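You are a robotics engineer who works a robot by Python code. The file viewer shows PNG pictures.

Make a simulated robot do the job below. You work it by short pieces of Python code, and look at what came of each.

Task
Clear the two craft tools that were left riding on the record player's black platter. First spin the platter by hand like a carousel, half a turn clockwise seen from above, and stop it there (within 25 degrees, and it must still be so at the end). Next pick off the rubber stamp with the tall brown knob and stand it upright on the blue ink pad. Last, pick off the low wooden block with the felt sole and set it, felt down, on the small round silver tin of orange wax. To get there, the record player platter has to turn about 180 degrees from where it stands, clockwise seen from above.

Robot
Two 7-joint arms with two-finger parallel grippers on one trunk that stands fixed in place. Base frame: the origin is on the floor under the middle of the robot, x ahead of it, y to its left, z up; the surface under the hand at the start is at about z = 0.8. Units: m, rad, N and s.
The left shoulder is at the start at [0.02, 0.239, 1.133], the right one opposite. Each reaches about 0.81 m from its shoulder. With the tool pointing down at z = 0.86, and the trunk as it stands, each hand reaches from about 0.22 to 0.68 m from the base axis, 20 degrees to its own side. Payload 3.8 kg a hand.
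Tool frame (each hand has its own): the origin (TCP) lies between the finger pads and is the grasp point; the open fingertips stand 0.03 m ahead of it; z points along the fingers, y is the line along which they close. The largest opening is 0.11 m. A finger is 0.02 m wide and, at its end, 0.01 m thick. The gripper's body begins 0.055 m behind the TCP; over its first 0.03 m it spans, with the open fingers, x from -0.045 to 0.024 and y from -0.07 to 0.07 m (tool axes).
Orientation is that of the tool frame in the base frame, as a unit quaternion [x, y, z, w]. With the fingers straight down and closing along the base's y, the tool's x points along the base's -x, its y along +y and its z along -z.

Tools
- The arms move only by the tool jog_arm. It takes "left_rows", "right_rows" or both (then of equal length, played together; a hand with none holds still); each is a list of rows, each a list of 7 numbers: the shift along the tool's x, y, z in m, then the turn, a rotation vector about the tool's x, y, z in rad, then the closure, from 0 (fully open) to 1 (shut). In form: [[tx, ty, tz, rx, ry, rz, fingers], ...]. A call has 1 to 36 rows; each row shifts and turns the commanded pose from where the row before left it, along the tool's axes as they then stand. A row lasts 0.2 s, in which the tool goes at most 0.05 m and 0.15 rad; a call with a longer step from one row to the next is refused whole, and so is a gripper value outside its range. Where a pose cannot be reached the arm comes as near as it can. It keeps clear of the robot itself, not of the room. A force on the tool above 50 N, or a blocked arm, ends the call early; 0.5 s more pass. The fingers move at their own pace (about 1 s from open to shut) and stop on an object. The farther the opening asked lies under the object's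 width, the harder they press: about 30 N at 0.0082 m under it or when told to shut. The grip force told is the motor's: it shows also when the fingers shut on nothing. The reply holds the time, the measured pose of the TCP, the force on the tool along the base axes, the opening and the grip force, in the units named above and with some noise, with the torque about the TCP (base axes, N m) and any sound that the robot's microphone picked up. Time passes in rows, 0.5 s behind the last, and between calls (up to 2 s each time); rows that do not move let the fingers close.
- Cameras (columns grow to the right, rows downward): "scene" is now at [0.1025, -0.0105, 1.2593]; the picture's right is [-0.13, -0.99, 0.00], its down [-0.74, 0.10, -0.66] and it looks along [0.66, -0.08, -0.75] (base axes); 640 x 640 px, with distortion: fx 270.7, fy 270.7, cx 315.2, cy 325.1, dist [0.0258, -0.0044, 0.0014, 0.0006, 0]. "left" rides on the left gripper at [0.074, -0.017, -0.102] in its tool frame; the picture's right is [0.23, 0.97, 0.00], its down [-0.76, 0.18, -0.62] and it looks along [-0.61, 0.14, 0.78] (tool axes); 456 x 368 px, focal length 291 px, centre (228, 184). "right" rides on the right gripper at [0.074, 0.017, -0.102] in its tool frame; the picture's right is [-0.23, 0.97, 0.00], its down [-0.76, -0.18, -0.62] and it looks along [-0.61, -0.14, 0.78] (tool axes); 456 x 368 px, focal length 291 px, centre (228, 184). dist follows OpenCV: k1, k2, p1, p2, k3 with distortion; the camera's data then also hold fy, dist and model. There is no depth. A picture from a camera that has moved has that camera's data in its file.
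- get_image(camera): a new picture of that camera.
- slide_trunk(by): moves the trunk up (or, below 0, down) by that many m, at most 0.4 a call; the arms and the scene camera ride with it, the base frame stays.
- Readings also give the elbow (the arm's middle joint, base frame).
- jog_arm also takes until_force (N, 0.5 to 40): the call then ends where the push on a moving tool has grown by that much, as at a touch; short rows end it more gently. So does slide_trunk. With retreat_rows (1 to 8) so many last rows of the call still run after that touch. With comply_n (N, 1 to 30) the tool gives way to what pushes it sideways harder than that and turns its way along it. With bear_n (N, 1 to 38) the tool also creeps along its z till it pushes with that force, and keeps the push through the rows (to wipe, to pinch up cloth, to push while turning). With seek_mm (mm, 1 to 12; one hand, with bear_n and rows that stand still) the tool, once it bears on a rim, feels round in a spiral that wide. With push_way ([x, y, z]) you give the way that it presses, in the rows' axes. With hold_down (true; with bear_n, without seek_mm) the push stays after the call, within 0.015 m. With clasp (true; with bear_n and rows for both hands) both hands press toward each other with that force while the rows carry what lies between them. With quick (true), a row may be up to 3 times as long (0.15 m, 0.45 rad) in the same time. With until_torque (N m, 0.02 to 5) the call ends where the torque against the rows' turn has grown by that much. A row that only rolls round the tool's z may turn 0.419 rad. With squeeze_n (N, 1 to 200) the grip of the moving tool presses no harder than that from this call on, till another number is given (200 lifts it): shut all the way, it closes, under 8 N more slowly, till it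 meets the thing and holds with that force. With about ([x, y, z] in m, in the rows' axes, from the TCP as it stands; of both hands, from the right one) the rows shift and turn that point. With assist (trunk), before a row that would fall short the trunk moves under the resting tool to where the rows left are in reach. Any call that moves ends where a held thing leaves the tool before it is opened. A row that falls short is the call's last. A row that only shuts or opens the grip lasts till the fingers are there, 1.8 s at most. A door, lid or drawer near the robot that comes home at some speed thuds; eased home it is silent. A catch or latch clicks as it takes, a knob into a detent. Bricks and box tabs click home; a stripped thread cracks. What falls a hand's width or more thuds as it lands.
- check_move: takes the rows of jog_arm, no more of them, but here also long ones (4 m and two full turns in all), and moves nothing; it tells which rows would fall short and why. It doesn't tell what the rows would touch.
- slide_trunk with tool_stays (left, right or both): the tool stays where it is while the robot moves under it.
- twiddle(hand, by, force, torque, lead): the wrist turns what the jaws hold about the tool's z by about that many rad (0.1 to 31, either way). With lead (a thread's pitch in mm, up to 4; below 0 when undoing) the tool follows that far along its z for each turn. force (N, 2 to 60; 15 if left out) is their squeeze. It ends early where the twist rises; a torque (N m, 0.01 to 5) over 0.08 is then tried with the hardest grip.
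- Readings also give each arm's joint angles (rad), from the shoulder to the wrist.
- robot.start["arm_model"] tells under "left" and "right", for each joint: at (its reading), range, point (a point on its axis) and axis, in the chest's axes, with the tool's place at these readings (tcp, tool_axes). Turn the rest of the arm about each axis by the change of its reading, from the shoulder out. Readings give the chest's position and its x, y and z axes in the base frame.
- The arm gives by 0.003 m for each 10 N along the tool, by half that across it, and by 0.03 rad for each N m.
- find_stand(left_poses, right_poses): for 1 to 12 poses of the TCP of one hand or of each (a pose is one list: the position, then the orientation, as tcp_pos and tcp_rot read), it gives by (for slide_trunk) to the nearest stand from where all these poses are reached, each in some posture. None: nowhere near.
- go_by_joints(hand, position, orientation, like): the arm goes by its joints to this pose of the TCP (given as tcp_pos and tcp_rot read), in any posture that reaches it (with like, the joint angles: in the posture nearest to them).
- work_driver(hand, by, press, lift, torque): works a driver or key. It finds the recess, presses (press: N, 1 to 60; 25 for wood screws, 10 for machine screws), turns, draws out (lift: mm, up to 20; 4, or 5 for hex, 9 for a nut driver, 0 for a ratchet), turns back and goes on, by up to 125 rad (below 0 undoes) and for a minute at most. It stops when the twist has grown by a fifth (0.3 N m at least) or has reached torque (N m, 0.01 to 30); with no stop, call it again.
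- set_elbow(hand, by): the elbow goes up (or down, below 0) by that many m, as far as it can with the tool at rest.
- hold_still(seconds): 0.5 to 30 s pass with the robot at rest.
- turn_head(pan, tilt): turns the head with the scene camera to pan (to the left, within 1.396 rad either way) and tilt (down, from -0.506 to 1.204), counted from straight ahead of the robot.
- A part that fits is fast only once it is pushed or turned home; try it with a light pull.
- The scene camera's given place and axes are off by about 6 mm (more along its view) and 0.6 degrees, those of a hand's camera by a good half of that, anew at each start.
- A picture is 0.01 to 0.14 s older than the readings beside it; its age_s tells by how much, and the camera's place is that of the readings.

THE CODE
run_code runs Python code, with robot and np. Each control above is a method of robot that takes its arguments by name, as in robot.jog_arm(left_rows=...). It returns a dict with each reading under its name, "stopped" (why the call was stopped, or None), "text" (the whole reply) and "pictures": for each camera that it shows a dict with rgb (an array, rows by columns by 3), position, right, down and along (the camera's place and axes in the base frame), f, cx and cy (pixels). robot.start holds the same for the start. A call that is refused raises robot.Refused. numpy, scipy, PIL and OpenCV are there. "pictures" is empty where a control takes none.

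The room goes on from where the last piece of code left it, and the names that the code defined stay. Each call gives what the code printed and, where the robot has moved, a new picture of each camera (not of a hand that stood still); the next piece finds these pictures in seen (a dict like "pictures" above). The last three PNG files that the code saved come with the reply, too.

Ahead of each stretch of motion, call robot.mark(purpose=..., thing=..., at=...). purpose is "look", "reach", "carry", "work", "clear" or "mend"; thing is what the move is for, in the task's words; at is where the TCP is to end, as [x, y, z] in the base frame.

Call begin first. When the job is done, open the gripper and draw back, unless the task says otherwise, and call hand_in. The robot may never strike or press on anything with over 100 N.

Request:
begin()

```text
The code runs in /workdir/runs/start0.
time_s: 0.0
left_tcp_pos: [0.5281, 0.1453, 1.1373]
left_tcp_rot: [0.0, 1.0, 0.0, 0.0]
left_wrist_force: [0.9, 0.2, 0.3]
left_torque: [0.01, 0.03, -0.02]
left_gripper_width: 0.11
left_gripper_force: 0.0
left_joint angles: [1.787, 0.368, -1.288, 1.162, -1.52, 1.981, -2.309]
left_elbow: [0.3243, 0.3286, 1.2058]
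right_tcp_pos: [0.5198, -0.2675, 1.1098]
right_tcp_rot: [0.001, 1.0, 0.001, 0.0]
right_wrist_force: [1.1, 0.0, 0.5]
right_torque: [0.01, -0.01, 0.0]
right_gripper_width: 0.1101
right_gripper_force: 0.1
right_joint angles: [1.682, 0.653, -1.208, 1.316, -1.592, 2.011, -2.466]
right_elbow: [0.2899, -0.4142, 1.1749]
trunk travel left (down, up): [-0.229, 0.341]
chest position: [-0.0003, 0.0003, 1.1321]
chest axes: [[1.0, -0.0004, 0.0], [0.0004, 1.0, 0.0], [0.0, 0.0, 1.0]]
head pan, tilt: [-0.127, 0.848]
at 0 s; pictures: scene, right, left
```

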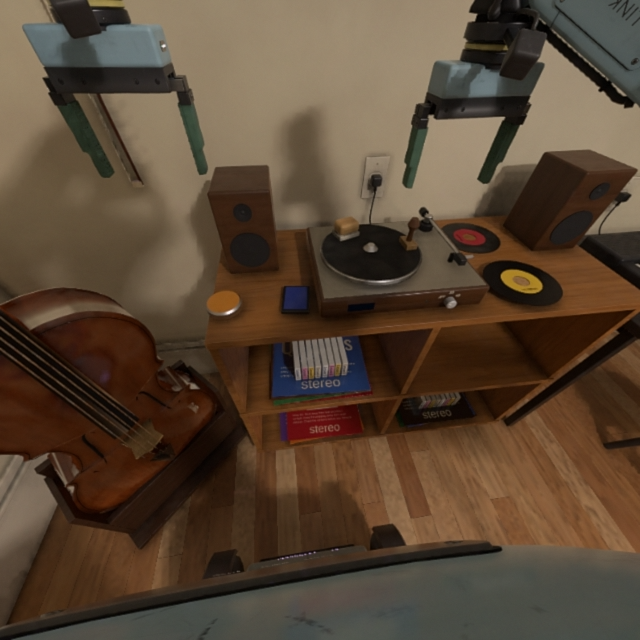

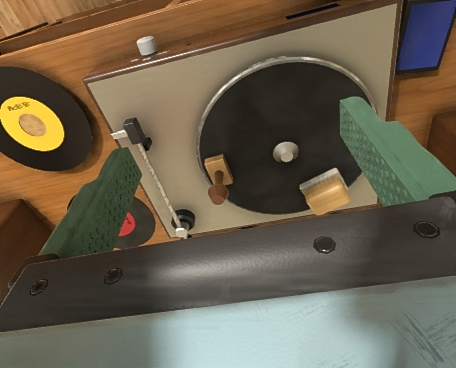

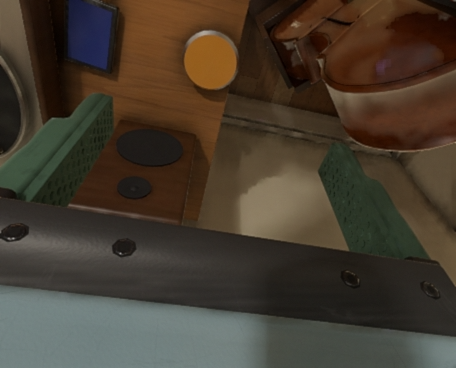

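```python
from PIL import Image
import cv2
S=robot.start
print(S.keys())
for k,p in S['pictures'].items():
    print(k,{a:(b if a!='rgb' else b.shape) for a,b in p.items()})
print(S['arm_model'])
def crop(p,box,name,s=4):
    im=Image.fromarray(np.asarray(p['rgb']).astype(np.uint8)).crop(box)
    im=im.resize((im.width*s,im.height*s),Image.BICUBIC); im.save(name)
P0=S['pictures']
crop(P0['scene'],(190,170,510,340),'a.png',4)
crop(P0['right'],(0,0,456,260),'b.png',3)
crop(P0['left'],(0,0,456,260),'c.png',3)
```

```text
dict_keys(['stopped', 'text', 'time_s', 'left_tcp_pos', 'left_tcp_rot', 'left_wrist_force', 'left_torque', 'left_gripper_width', 'left_gripper_force', 'left_joint angles', 'left_elbow', 'right_tcp_pos', 'right_tcp_rot', 'right_wrist_force', 'right_torque', 'right_gripper_width', 'right_gripper_force', 'right_joint angles', 'right_elbow', 'trunk travel left (down, up)', 'chest position', 'chest axes', 'head pan, tilt', 'pictures', 'arm_model'])
scene {'position': array([ 0.1025, -0.0105,  1.2593]), 'right': array([-0.1279, -0.9918,  0.    ]), 'down': array([-0.7439,  0.096 , -0.6613]), 'along': array([ 0.6559, -0.0846, -0.7501]), 'f': 270.7, 'cx': 315.2, 'cy': 325.1, 'fy': 270.7, 'dist': array([ 0.0258, -0.0044,  0.0014,  0.0006,  0.    ]), 'model': 'radial', 'age_s': 0.046, 'rgb': (640, 640, 3)}
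right {'position': array([ 0.4444, -0.2511,  1.2105]), 'right': array([0.2276, 0.9738, 0.0012]), 'down': array([ 0.7611, -0.1786,  0.6235]), 'along': array([ 0.6074, -0.141 , -0.7818]), 'f': 290.6, 'cx': 228.0, 'cy': 184.0, 'age_s': 0.044, 'rgb': (368, 456, 3)}
left {'position': array([0.4533, 0.1291, 1.2392]), 'right': array([-2.269e-01,  9.739e-01, -1.000e-04]), 'down': array([0.7616, 0.1775, 0.6233]), 'along': array([ 0.6071,  0.1414, -0.782 ]), 'f': 290.6, 'cx': 228.0, 'cy': 184.0, 'age_s': 0.026, 'rgb': (368, 456, 3)}
{'left': {'at': [1.78687, 0.36792, -1.28735, 1.16187, -1.52105, 1.98025, -2.30855], 'range': [[-1.15192, 2.96706], [-0.40143, 2.56563], [-2.56563, 2.56563], [0.03491, 2.51327], [-2.86234, 2.86234], [-2.00713, 2.00713], [-3.00197, 3.00197]], 'point': [[0.02, 0.1698, 0.0], [0.02, 0.2388, 0.0], [0.1081, 0.2736, 0.0194], [0.322, 0.3283, 0.0748], [0.4022, 0.2839, 0.114], [0.5271, 0.1466, 0.1946], [0.5271, 0.1465, 0.1396]], 'axis': [[0.0, -1.0, 0.0], [-0.2144, 0.0, 0.9767], [-0.9114, -0.3597, -0.2001], [0.3041, -0.2609, -0.9162], [-0.6169, 0.6789, -0.3981], [0.7401, 0.6725, -0.0002], [0.0001, 0.0001, 1.0]], 'slides': [False, False, False, False, False, False, False], 'tcp': [0.5271, 0.1465, 0.0046], 'tool_axes': [[-1.0, 0.0002, 0.0001], [0.0002, 1.0, -0.0001], [-0.0001, -0.0001, -1.0]]}, 'right': {'at': [1.68267, 0.65345, -1.20777, 1.31615, -1.59174, 2.00992, -2.46685], 'range': [[-1.15192, 2.96706], [-0.40143, 2.56563], [-2.56563, 2.56563], [0.03491, 2.51327], [-2.86234, 2.86234], [-2.00713, 2.00713], [-3.00197, 3.00197]], 'point': [[0.02, -0.1698, 0.0], [0.02, -0.2388, 0.0], [0.0963, -0.2976, 0.0086], [0.2899, -0.4128, 0.0409], [0.3759, -0.382, 0.0808], [0.519, -0.2676, 0.1669], [0.519, -0.2676, 0.1119]], 'axis': [[0.0, -1.0, 0.0], [0.1117, 0.0, -0.9937],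 [0.789, -0.6079, 0.0887], [-0.3189, -0.2819, 0.9049], [0.707, 0.5651, 0.4252], [-0.6245, 0.7811, 0.0002], [-0.0001, 0.0001, -1.0]], 'slides': [False, False, False, False, False, False, False], 'tcp': [0.519, -0.2676, -0.0231], 'tool_axes': [[-1.0, 0.0004, 0.0001], [0.0004, 1.0, 0.0001], [-0.0001, 0.0001, -1.0]]}}
at 0 s; pictures: a.png, b.png, c.png
```

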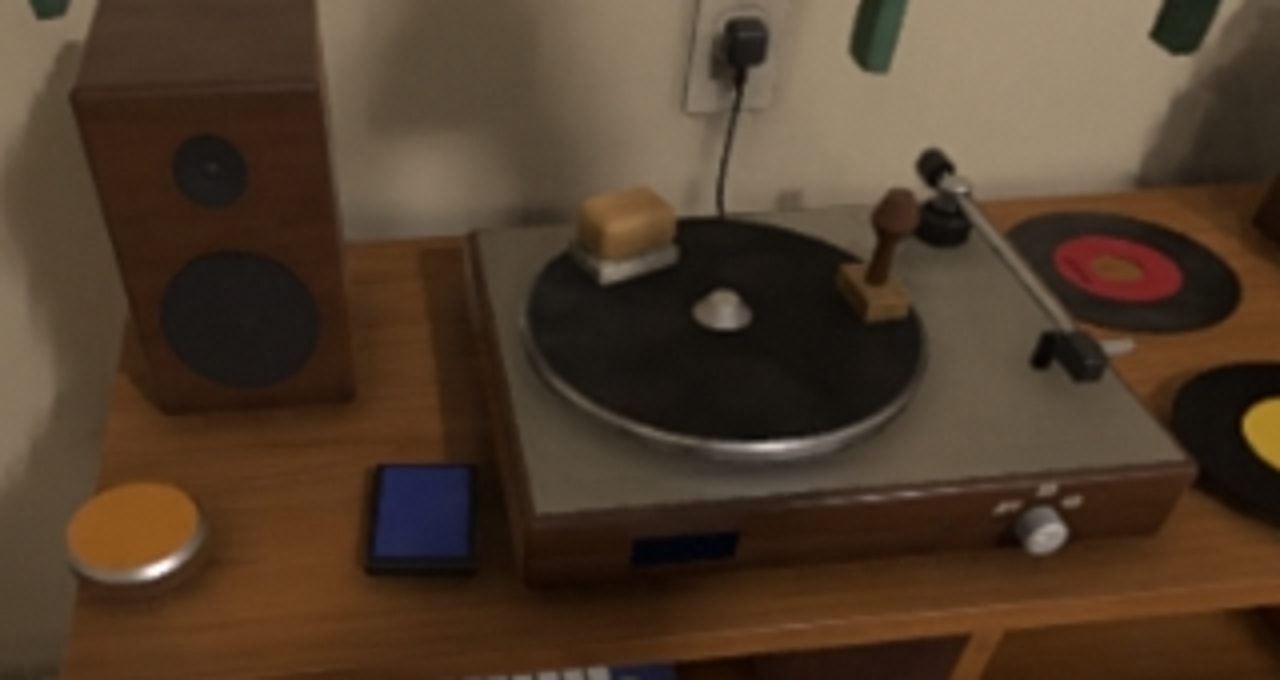

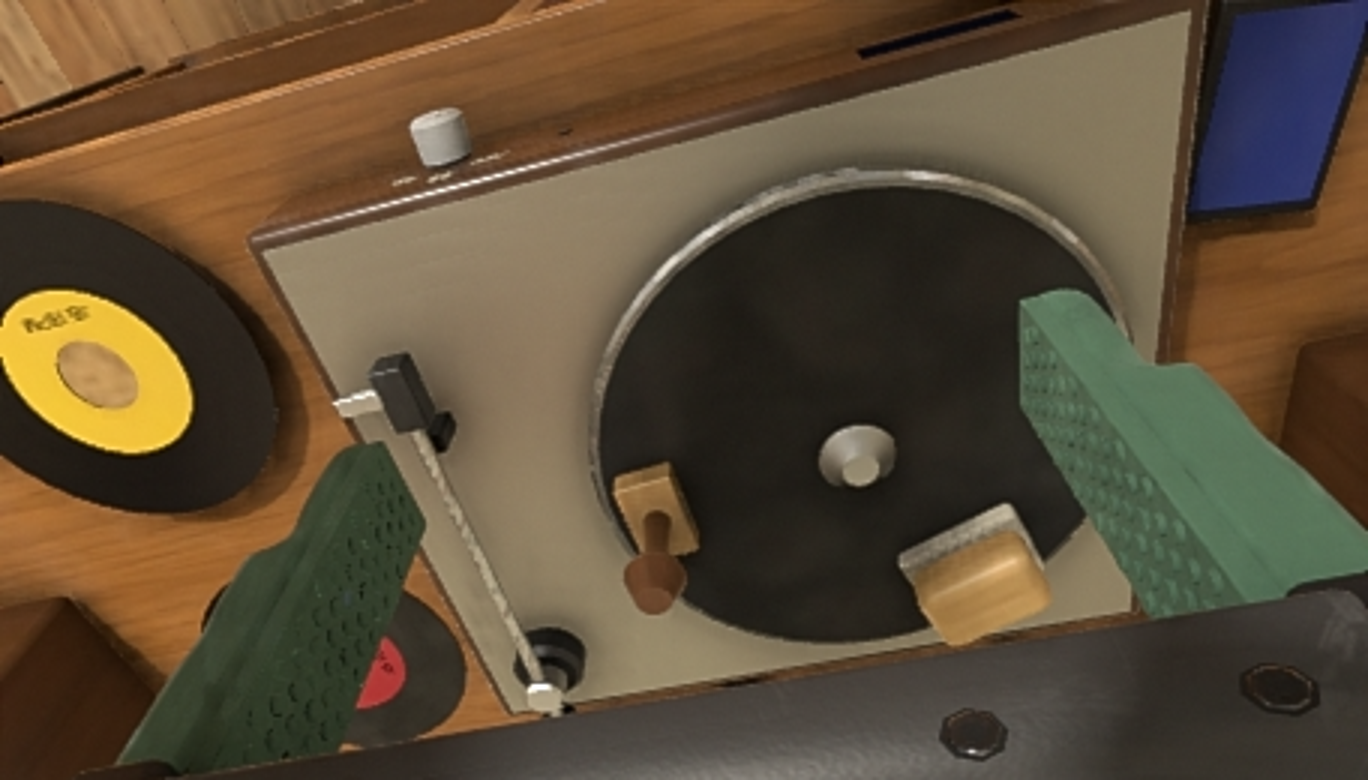

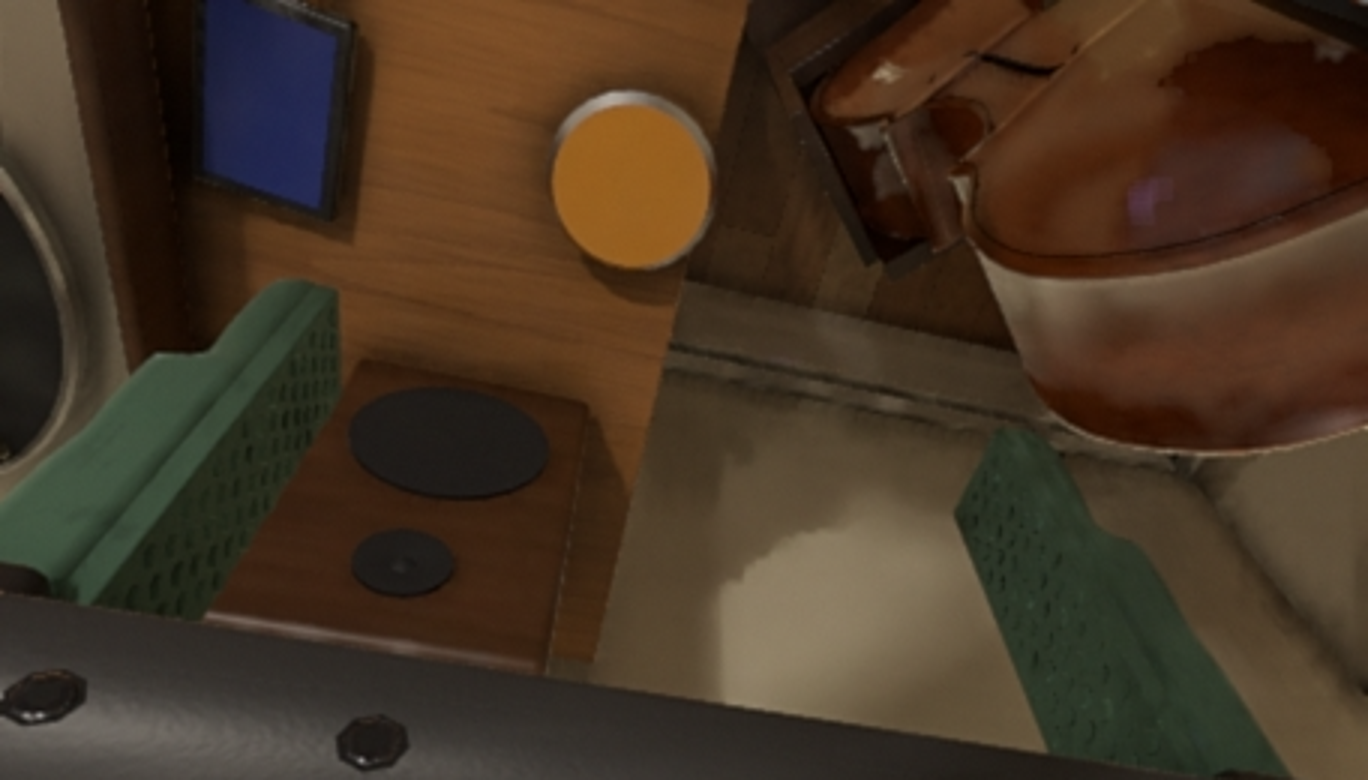

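```python
from scipy.spatial.transform import Rotation as Rot
def ray(p,u,v):
    if 'dist' in p and p.get('dist') is not None:
        K=np.array([[p['f'],0,p['cx']],[0,p.get('fy',p['f']),p['cy']],[0,0,1]])
        x,y=cv2.undistortPoints(np.array([[[u,v]]],float),K,np.array(p['dist']))[0,0]
    else: x,y=(u-p['cx'])/p['f'],(v-p['cy'])/p['f']
    d=x*np.array(p['right'])+y*np.array(p['down'])+np.array(p['along'])
    return np.array(p['position']),d/np.linalg.norm(d)
def onz(p,u,v,z):
    o,d=ray(p,u,v); return o+d*(z-o[2])/d[2]
def proj(p,X):
    X=np.atleast_2d(X)-np.array(p['position'])
    c=np.stack([X@np.array(p['right']),X@np.array(p['down']),X@np.array(p['along'])],1)
    K=np.array([[p['f'],0,p['cx']],[0,p.get('fy',p['f']),p['cy']],[0,0,1]])
    d=np.array(p['dist']) if p.get('dist') is not None else np.zeros(5)
    return cv2.projectPoints(c,np.zeros(3),np.zeros(3),K,d)[0][:,0]
def tri(*obs):
    A=np.zeros((3,3));b=np.zeros(3);R=[]
    for p,u,v in obs:
        o,d=ray(p,u,v);M=np.eye(3)-np.outer(d,d);A+=M;b+=M@o;R.append((M,o))
    X=np.linalg.solve(A,b)
    return X.round(4),[round(float(np.linalg.norm(M@(X-o))),4) for M,o in R]
def avg(cam,n=6):
    ps=[robot.get_image(camera=cam)['pictures'][cam] for _ in range(n)]
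    q=dict(ps[0]); q['rgb']=np.mean([np.asarray(p['rgb'],float) for p in ps],0)
    for k in ('position','right','down','along'): q[k]=np.mean([p[k] for p in ps],0)
    return q
A0={c:avg(c) for c in ('scene','right','left')}
from PIL import ImageDraw
def gcrop(p,box,name,s=6,step=10,gain=1.0,pts=None):
    a=np.clip(255*(np.asarray(p['rgb'],float)/255)**(1/gain),0,255).astype(np.uint8)
    im=Image.fromarray(a).crop(box)
    im=im.resize((im.width*s,im.height*s),Image.BICUBIC); d=ImageDraw.Draw(im)
    for u in range((box[0]//step+1)*step,box[2],step):
        x=(u-box[0]+.5)*s; d.line([x,0,x,8],fill='yellow'); d.text((x+2,8),str(u),fill='yellow')
        for v in range((box[1]//step+1)*step,box[3],step):
            y=(v-box[1]+.5)*s; d.point([x,y],fill='cyan');d.point([x+1,y],fill='cyan')
    for v in range((box[1]//step+1)*step,box[3],step):
        y=(v-box[1]+.5)*s; d.line([0,y,8,y],fill='yellow'); d.text((10,y-5),str(v),fill='yellow')
    if pts is not None:
        for u,v in proj(p,np.array(pts,float)):
            x=(u-box[0]+.5)*s;y=(v-box[1]+.5)*s; d.ellipse([x-1.5,y-1.5,x+1.5,y+1.5],fill='red')
    im.save(name)
gcrop(A0['scene'],(310,200,450,300),'a.png',9,gain=1.4)
gcrop(A0['right'],(185,125,365,235),'b.png',7,gain=1.2)
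gcrop(A0['scene'],(195,260,335,340),'c.png',9,gain=1.4)
for c in A0: print(A0[c]['position'],A0[c]['along'])
```

```text
[ 0.1025 -0.0105  1.2593] [ 0.6559 -0.0846 -0.7501]
[ 0.4444 -0.2511  1.2105] [ 0.6074 -0.141  -0.7818]
[0.4533 0.1291 1.2392] [ 0.6071  0.1414 -0.782 ]
at 0 s; pictures: a.png, b.png, c.png
```

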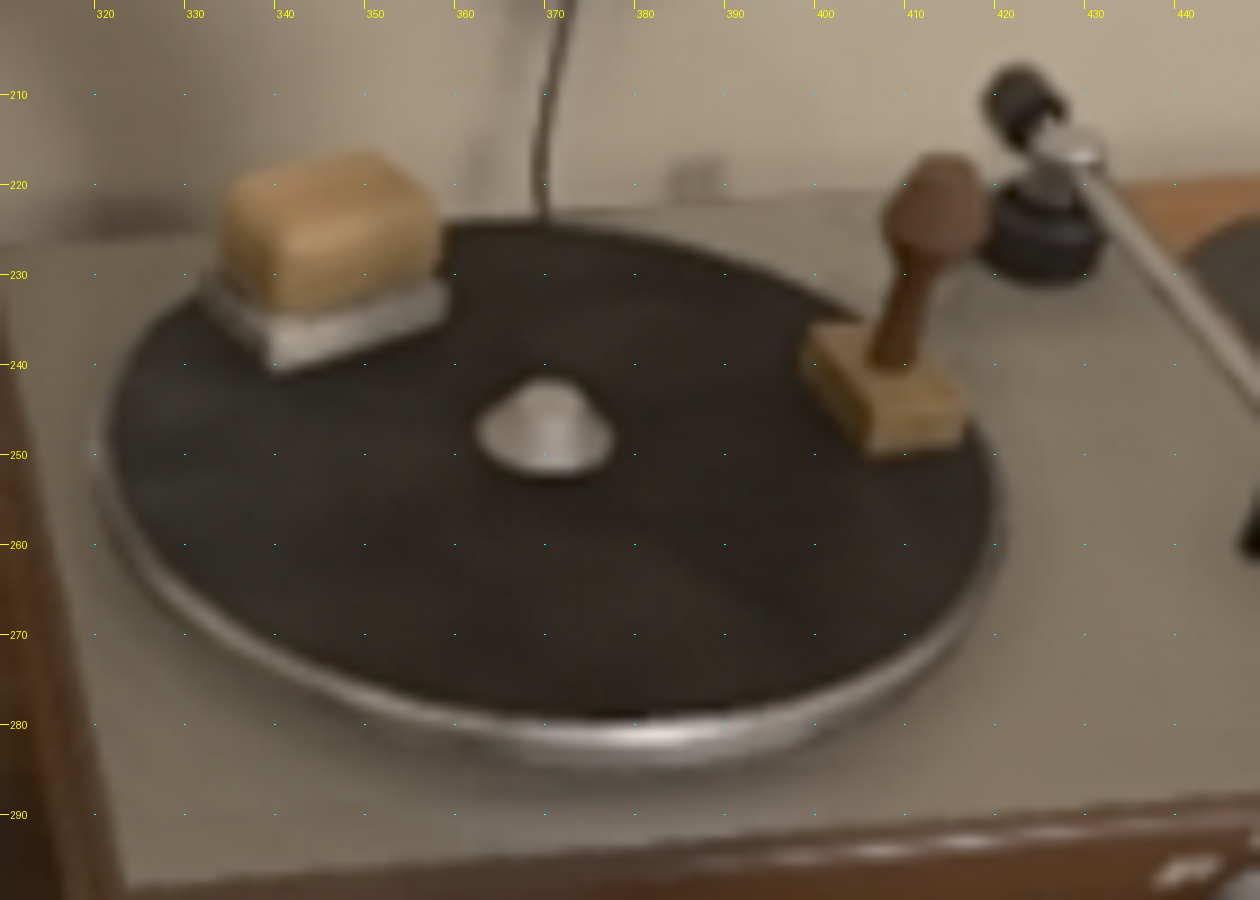

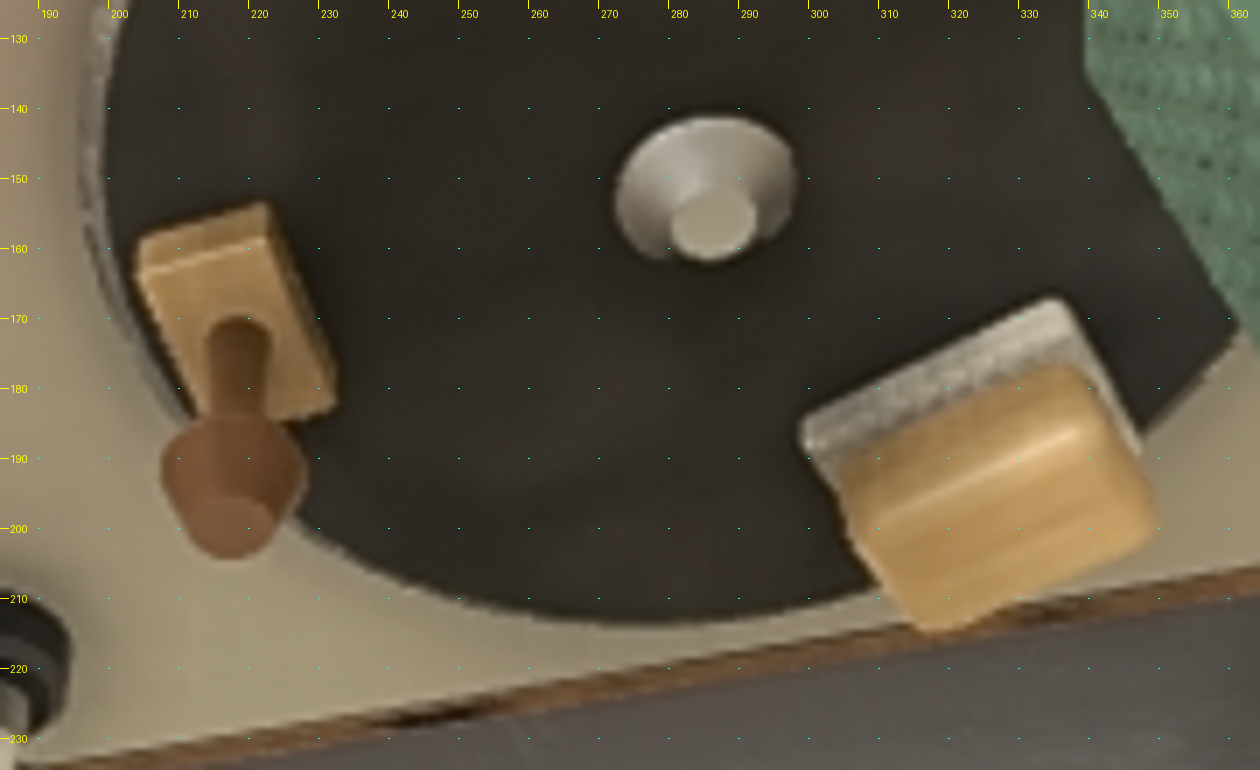

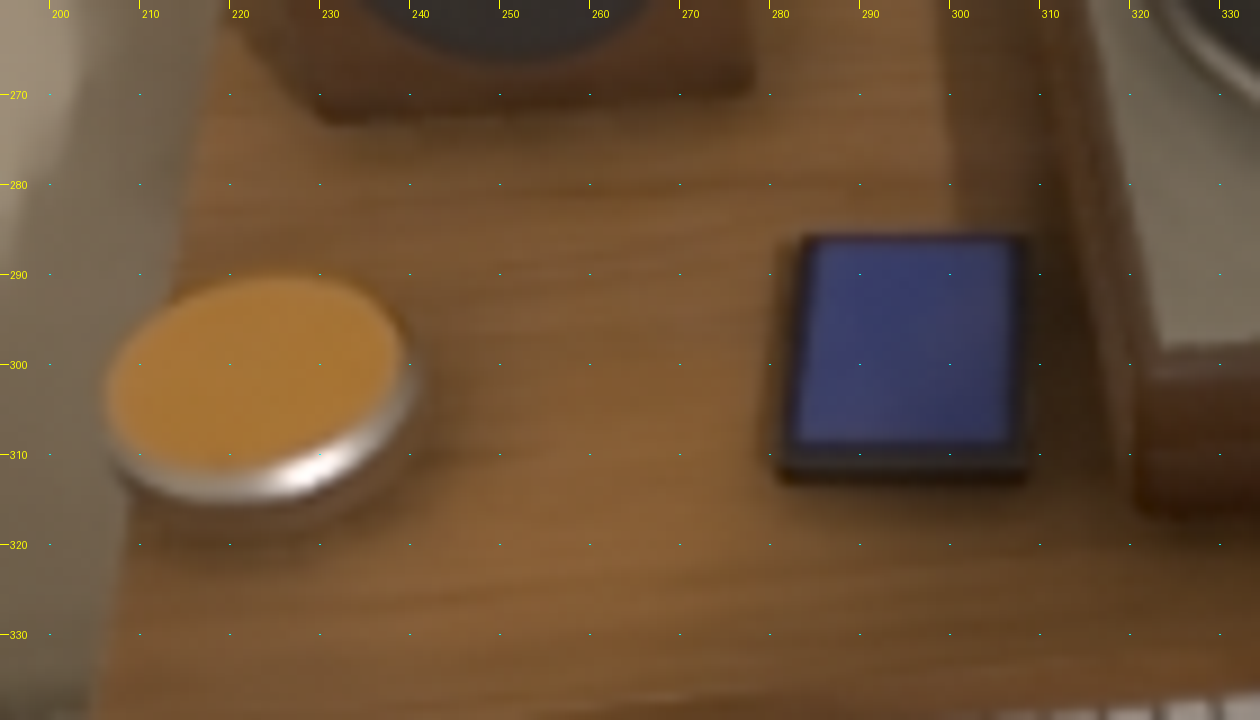

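```python
sc,rc,lc=A0['scene'],A0['right'],A0['left']
print('spindle top',tri((sc,370.3,243.5),(rc,286.3,156.6)))
print('spindle base',tri((sc,370,247.7),(rc,285.3,151.5)))
print('stamp top',tri((sc,414.5,218.3),(rc,217.2,199.8)))
print('stamp base near-left bottom',tri((sc,406,250.7),(rc,222.8,153.3)))
print('stamp base near-left top',tri((sc,406.5,246.3),(rc,222.6,158.3)))
print('stamp base near-right top',tri((sc,417,244.8),(rc,204,163.5)))
print('stamp base far-left top',tri((sc,399.3,235.5),(rc,232.5,182.8)))
print('felt near-left bottom',tri((sc,339.8,241.3),(rc,335.5,166.5)))
print('felt near-right bottom',tri((sc,359.3,235),(rc,298.7,184.5)))
print('deck near-left',tri((sc,323.3,298.3),(rc,397,3)))
print('deck near-right',tri((sc,190+1183/4,170+462/4),(rc,262/3,252/3)))
gcrop(lc,(0,0,250,140),'a.png',5,gain=1.5)
gcrop(rc,(330,0,456,130),'b.png',7,gain=1.2)
gcrop(sc,(195,150,335,290),'c.png',7,gain=1.4)
```

```text
spindle top (array([ 0.6674, -0.2217,  0.892 ]), [0.0032, 0.0032])
spindle base (array([ 0.6656, -0.2217,  0.8819]), [0.0027, 0.0027])
stamp top (array([ 0.6677, -0.3151,  0.9509]), [0.0012, 0.0012])
stamp base near-left bottom (array([ 0.6487, -0.3058,  0.879 ]), [0.0002, 0.0002])
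stamp base near-left top (array([ 0.6501, -0.3055,  0.89  ]), [0.0007, 0.0007])
stamp base near-right top (array([ 0.6513, -0.3316,  0.8914]), [0.0003, 0.0003])
stamp base far-left top (array([ 0.6895, -0.3002,  0.8958]), [0.0016, 0.0016])
felt near-left bottom (array([ 0.7105, -0.1549,  0.877 ]), [0.0032, 0.0032])
felt near-right bottom (array([ 0.7265, -0.209 ,  0.8819]), [0.0026, 0.0026])
deck near-left (array([ 0.527 , -0.0854,  0.8558]), [0.0032, 0.0032])
deck near-right (array([ 0.5271, -0.451 ,  0.8542]), [0.0032, 0.0032])
at 0 s; pictures: a.png, b.png, c.png
```

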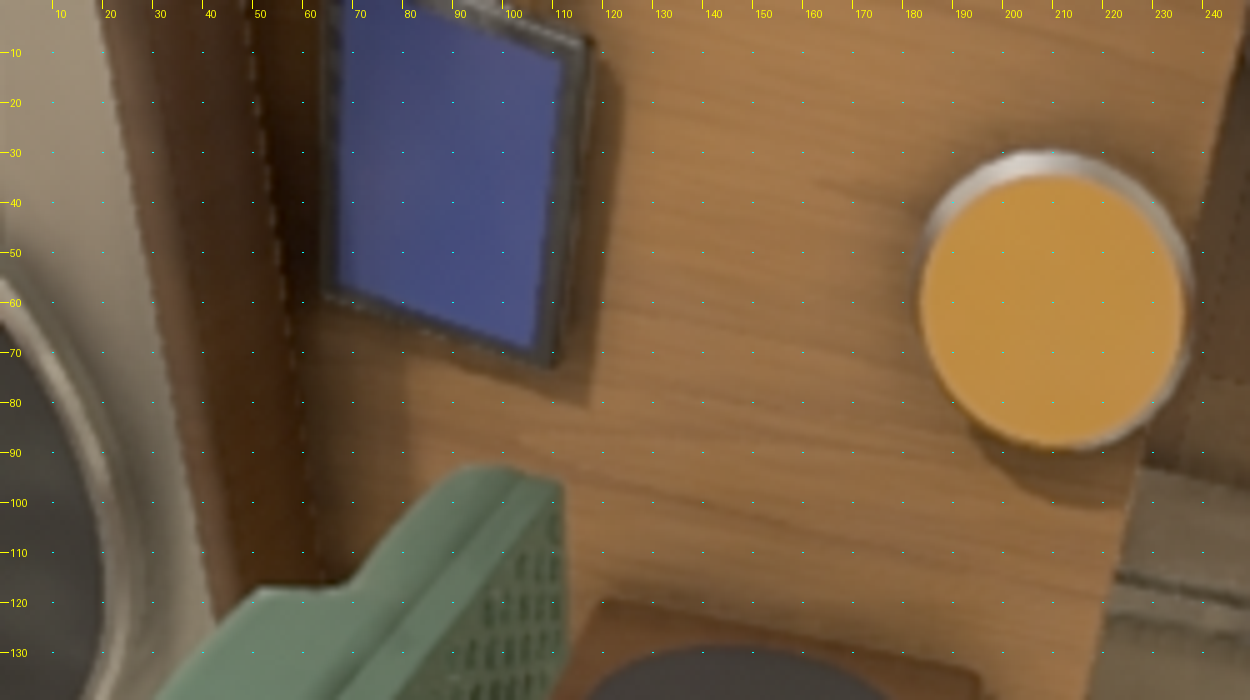

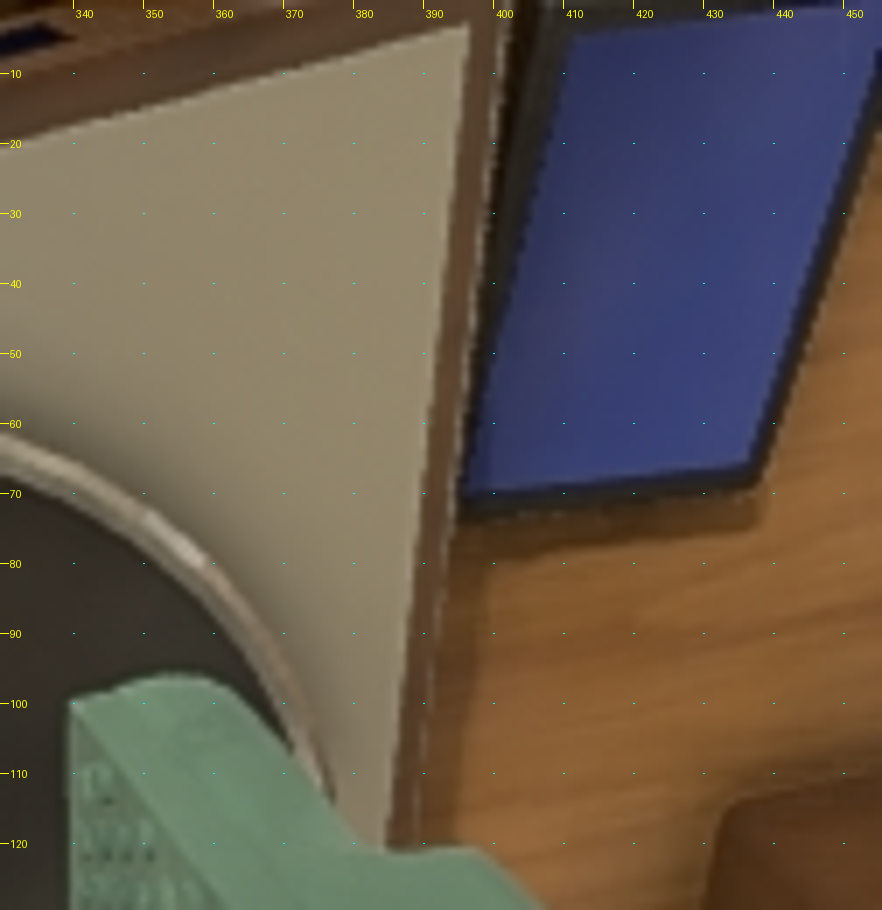

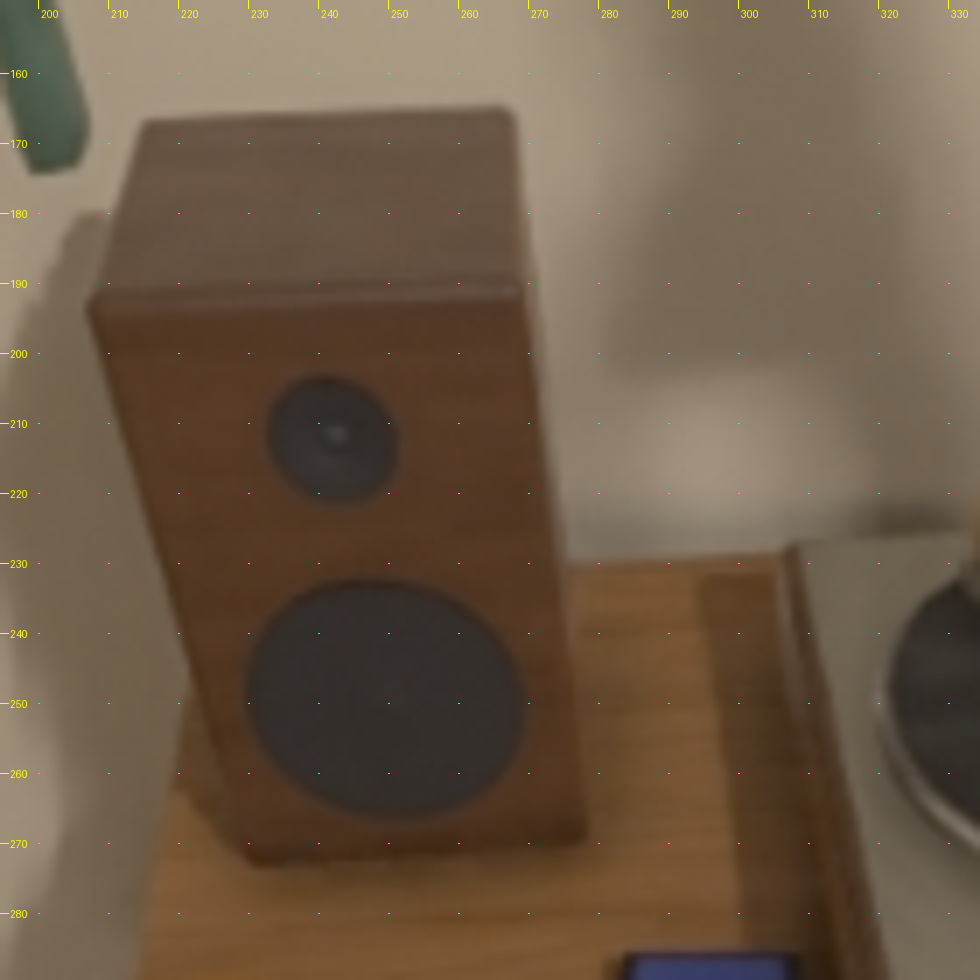

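```python
from scipy.optimize import least_squares
OBS={
'spindle top':dict(scene=(370.3,243.5),right=(286.3,156.6)),
'spindle base':dict(scene=(370,247.7),right=(285.3,151.5)),
'stamp top':dict(scene=(414.5,218.3),right=(217.2,199.8)),
'sb nlb':dict(scene=(406,250.7),right=(222.8,153.3)),
'sb nlt':dict(scene=(406.5,246.3),right=(222.6,158.3)),
'sb nrt':dict(scene=(417,244.8),right=(204,163.5)),
'sb flt':dict(scene=(399.3,235.5),right=(232.5,182.8)),
'felt nl':dict(scene=(339.8,241.3),right=(335.5,166.5)),
'felt nr':dict(scene=(359.3,235),right=(298.7,184.5)),
'deck nl':dict(scene=(323.3,298.3),right=(396.5,2.5)),
'deck nr':dict(scene=(190+1183/4-.5,170+462/4-.5),right=(262/3-.4,252/3-.4)),
'pad fl':dict(scene=(285.6,286.5),right=(436.3,65.3),left=(105.7,69.6)),
'pad fr':dict(scene=(306.5,286.5),right=(395.8,70.3),left=(67,56.3)),
'pad nl':dict(scene=(283,308.5),left=(112,11.7)),
'pad nr':dict(scene=(306.5,308.5),right=(411,4.8)),
'tin':dict(scene=(222.9,300.6),left=(209.8,62.3)),
'spk bl':dict(scene=(230,273.4),left=(196,134)),
'spk br':dict(scene=(278.3,269.8),left=(119,118.5),right=(433,114)),
'tweeter':dict(scene=(242.3,211.8),left=(403/3-.4,565/3-.4)),
}
for k,o in OBS.items(): print(k,tri(*[(A0[c],*uv) for c,uv in o.items()]))
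def adj(p,e):
    q=dict(p);R=Rot.from_rotvec(e[3:]).as_matrix()
    q['position']=np.array(p['position'])+e[:3]
    for k in('right','down','along'): q[k]=R@np.array(p[k])
    return q
cams=['scene','right','left'];names=list(OBS)
X0=np.array([tri(*[(A0[c],*uv) for c,uv in OBS[k].items()])[0] for k in names])
def res(x):
    E=x[:18].reshape(3,6);X=x[18:].reshape(-1,3);r=[]
    C={c:adj(A0[c],E[i]) for i,c in enumerate(cams)}
    for k,Xi in zip(names,X):
        for c,uv in OBS[k].items(): r+=list((proj(C[c],Xi)[0]-uv)/0.5)
    for i,s in enumerate((1,.6,.6)):
        r+=list(E[i,:3]/(.004*s))+list(E[i,3:]/(.007*s))
    D=dict(zip(names,X))
    for a,b in(('deck nl','deck nr'),('pad fl','pad fr'),('pad fl','pad nl'),('pad nl','pad nr'),('spindle base','sb nlb'),('felt nl','felt nr'),('felt nl','sb nlb')):
        r.append((D[a][2]-D[b][2])/.001)
    return np.array(r)
sol=least_squares(res,np.r_[np.zeros(18),X0.ravel()])
E=sol.x[:18].reshape(3,6);print(E.round(4),sol.cost)
for k,X in zip(names,sol.x[18:].reshape(-1,3)): print(k,X.round(4))
B0={c:adj(A0[c],E[i]) for i,c in enumerate(cams)}
tips=[]
for h in('left','right'):
    t=np.array(S[h+'_tcp_pos'])
    for sy in(1,-1):
        for dx in(-.01,.01):
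            for dy in(.055,.065): tips.append(t+[dx,sy*dy,-.03])
gcrop(B0['scene'],(70,120,230,200),'a.png',8,gain=1.4,pts=tips)
gcrop(B0['scene'],(380,120,540,200),'b.png',8,gain=1.4,pts=tips)
```

```text
spindle top (array([ 0.6674, -0.2217,  0.892 ]), [0.0032, 0.0032])
spindle base (array([ 0.6656, -0.2217,  0.8819]), [0.0027, 0.0027])
stamp top (array([ 0.6677, -0.3151,  0.9509]), [0.0012, 0.0012])
sb nlb (array([ 0.6487, -0.3058,  0.879 ]), [0.0002, 0.0002])
sb nlt (array([ 0.6501, -0.3055,  0.89  ]), [0.0007, 0.0007])
sb nrt (array([ 0.6513, -0.3316,  0.8914]), [0.0003, 0.0003])
sb flt (array([ 0.6895, -0.3002,  0.8958]), [0.0016, 0.0016])
felt nl (array([ 0.7105, -0.1549,  0.877 ]), [0.0032, 0.0032])
felt nr (array([ 0.7265, -0.209 ,  0.8819]), [0.0026, 0.0026])
deck nl (array([ 0.5267, -0.0857,  0.8558]), [0.0035, 0.0035])
deck nr (array([ 0.5264, -0.4493,  0.8564]), [0.0024, 0.0024])
pad fl (array([ 0.6197, -0.0082,  0.8184]), [0.0053, 0.0038, 0.0019])
pad fr (array([ 0.6137, -0.0594,  0.8186]), [0.005, 0.0035, 0.0022])
pad nl (array([0.5406, 0.0047, 0.827 ]), [0.0019, 0.0019])
pad nr (array([ 0.5425, -0.0495,  0.8135]), [0.0034, 0.0034])
tin (array([0.567 , 0.1342, 0.8425]), [0.0031, 0.0031])
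spk bl (array([0.6848, 0.1325, 0.8266]), [0.0019, 0.0019])
spk br (array([0.6976, 0.0072, 0.8106]), [0.0063, 0.0023, 0.0045])
tweeter (array([0.6815, 0.0719, 0.9843]), [0.0007, 0.0007])
[[ 0.0033 -0.004  -0.0076 -0.0061  0.0067  0.0051]
 [-0.0017 -0.0008  0.0029 -0.0011  0.0012 -0.0025]
 [ 0.0005  0.0022 -0.0001  0.0044 -0.0008  0.0006]] 11.377770701147941
spindle top [ 0.6721 -0.2244  0.8815]
spindle base [ 0.6714 -0.2242  0.8697]
stamp top [ 0.6785 -0.3216  0.9373]
sb nlb [ 0.6538 -0.3096  0.8693]
sb nlt [ 0.6566 -0.3102  0.8782]
sb nrt [ 0.6585 -0.3373  0.879 ]
sb flt [ 0.6984 -0.3055  0.8826]
felt nl [ 0.7134 -0.1563  0.8691]
felt nr [ 0.7347 -0.2111  0.8694]
deck nl [ 0.5244 -0.087   0.8514]
deck nr [ 0.5266 -0.4531  0.8512]
pad fl [ 0.6218 -0.0077  0.8101]
pad fr [ 0.6158 -0.0598  0.8101]
pad nl [0.5458 0.002  0.81  ]
pad nr [ 0.54   -0.0512  0.8099]
tin [0.575  0.1357 0.822 ]
spk bl [0.7014 0.1351 0.8004]
spk br [0.7017 0.0079 0.8005]
tweeter [0.6997 0.0716 0.9641]
at 0 s; pictures: a.png, b.png
```

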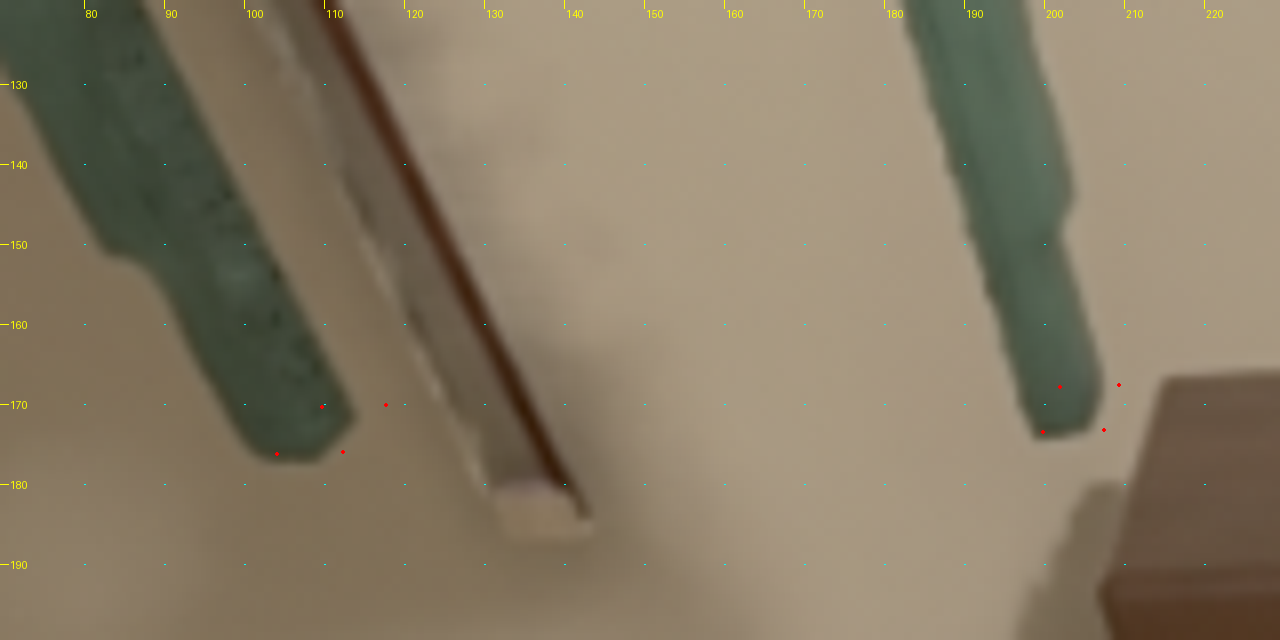

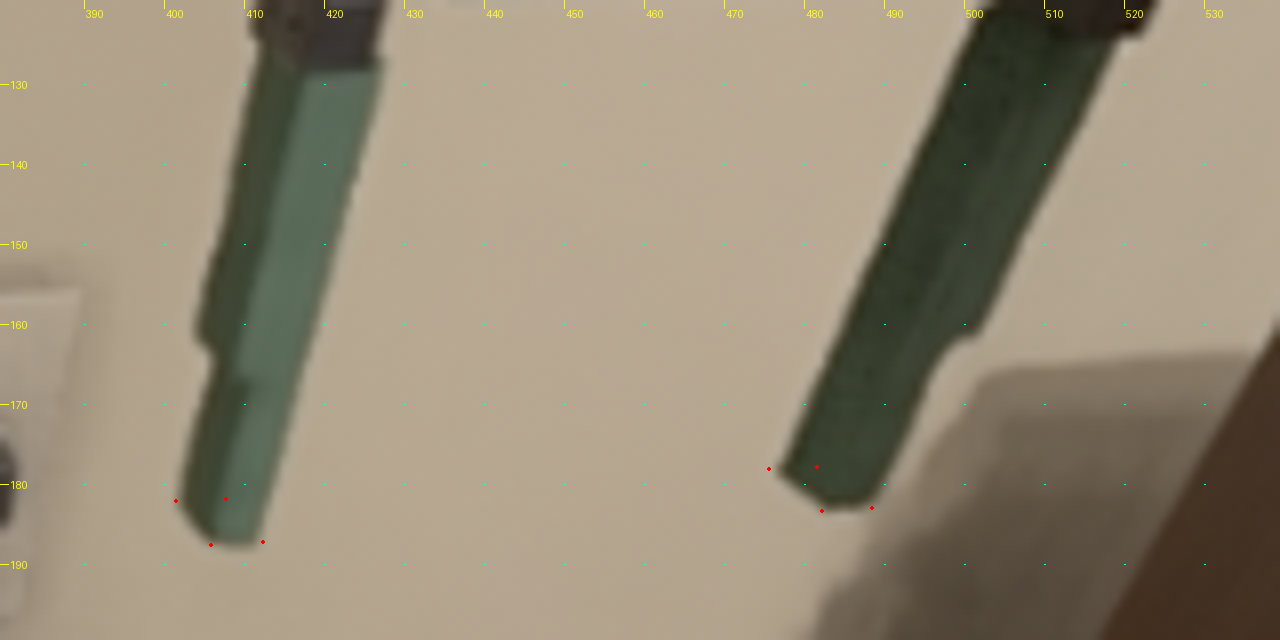

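```python
from scipy.ndimage import map_coordinates
def edge_pts(p,C,R,angs,w=0.006):
    g=np.asarray(p['rgb'],float).mean(2);out=[]
    for a in np.radians(angs):
        rr=np.linspace(R-w,R+w,49)
        X=np.stack([C[0]+rr*np.cos(a),C[1]+rr*np.sin(a),np.full_like(rr,C[2])],1)
        uv=proj(p,X);v=map_coordinates(g,[uv[:,1],uv[:,0]],order=3)
        i=np.argmax(np.gradient(v)); out.append(uv[i])
    return np.array(out)
C=np.array([.6714,-.2242,.8695])
for uv in[(199.5,150),(277,213.8),(340,69),(290,61.5)]: print(np.linalg.norm(onz(B0['right'],*uv,C[2])-C))
er=edge_pts(B0['right'],C,.121,list(range(125,255,8))+list(range(305,365,8)),w=.004)
es=edge_pts(B0['scene'],C,.121,list(range(70,255,8))+list(range(305,365,8)))
for p,e in((B0['right'],er),(B0['scene'],es)): print(np.array([np.linalg.norm(onz(p,*uv,C[2])-C) for uv in e]).round(4))
def toolpts(h,L,rd=S):
    return np.array(rd[h+'_tcp_pos'])+Rot.from_quat(rd[h+'_tcp_rot']).apply(L)
L=[[x,y,.03] for x in(-.01,.01) for y in(-.055,.055)]
box=[[x,y,z] for x in(-.045,.024) for y in(-.07,.07) for z in(-.055,-.085)]+[[.074,.017,-.102]]
gcrop(B0['scene'],(390,0,600,200),'a.png',5,gain=1.6,pts=toolpts('right',L+box))
gcrop(B0['right'],(90,80,390,200),'b.png',4,gain=1.3,pts=toolpts('right',L))
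gcrop(B0['left'],(70,80,370,200),'c.png',4,gain=1.5,pts=toolpts('left',L))
```

```text
0.11904133269437779
0.12031756358607176
0.12186916833972561
0.12009871682370674
[0.1193 0.1222 0.1193 0.1195 0.1225 0.1196 0.1195 0.1225 0.1196 0.1225
 0.1197 0.1223 0.1223 0.1195 0.1197 0.12   0.12   0.1193 0.1213 0.1207
 0.121  0.121  0.1212 0.1207 0.121 ]
[0.1207 0.1207 0.1222 0.1205 0.1207 0.1215 0.1225 0.123  0.1227 0.123
 0.1232 0.1235 0.1237 0.123  0.1225 0.1225 0.1228 0.1225 0.1225 0.1218
 0.1205 0.1258 0.1195 0.1198 0.1193 0.1198 0.1193 0.1197 0.1185 0.127
 0.12   0.1152]
at 0 s; pictures: a.png, b.png, c.png
```

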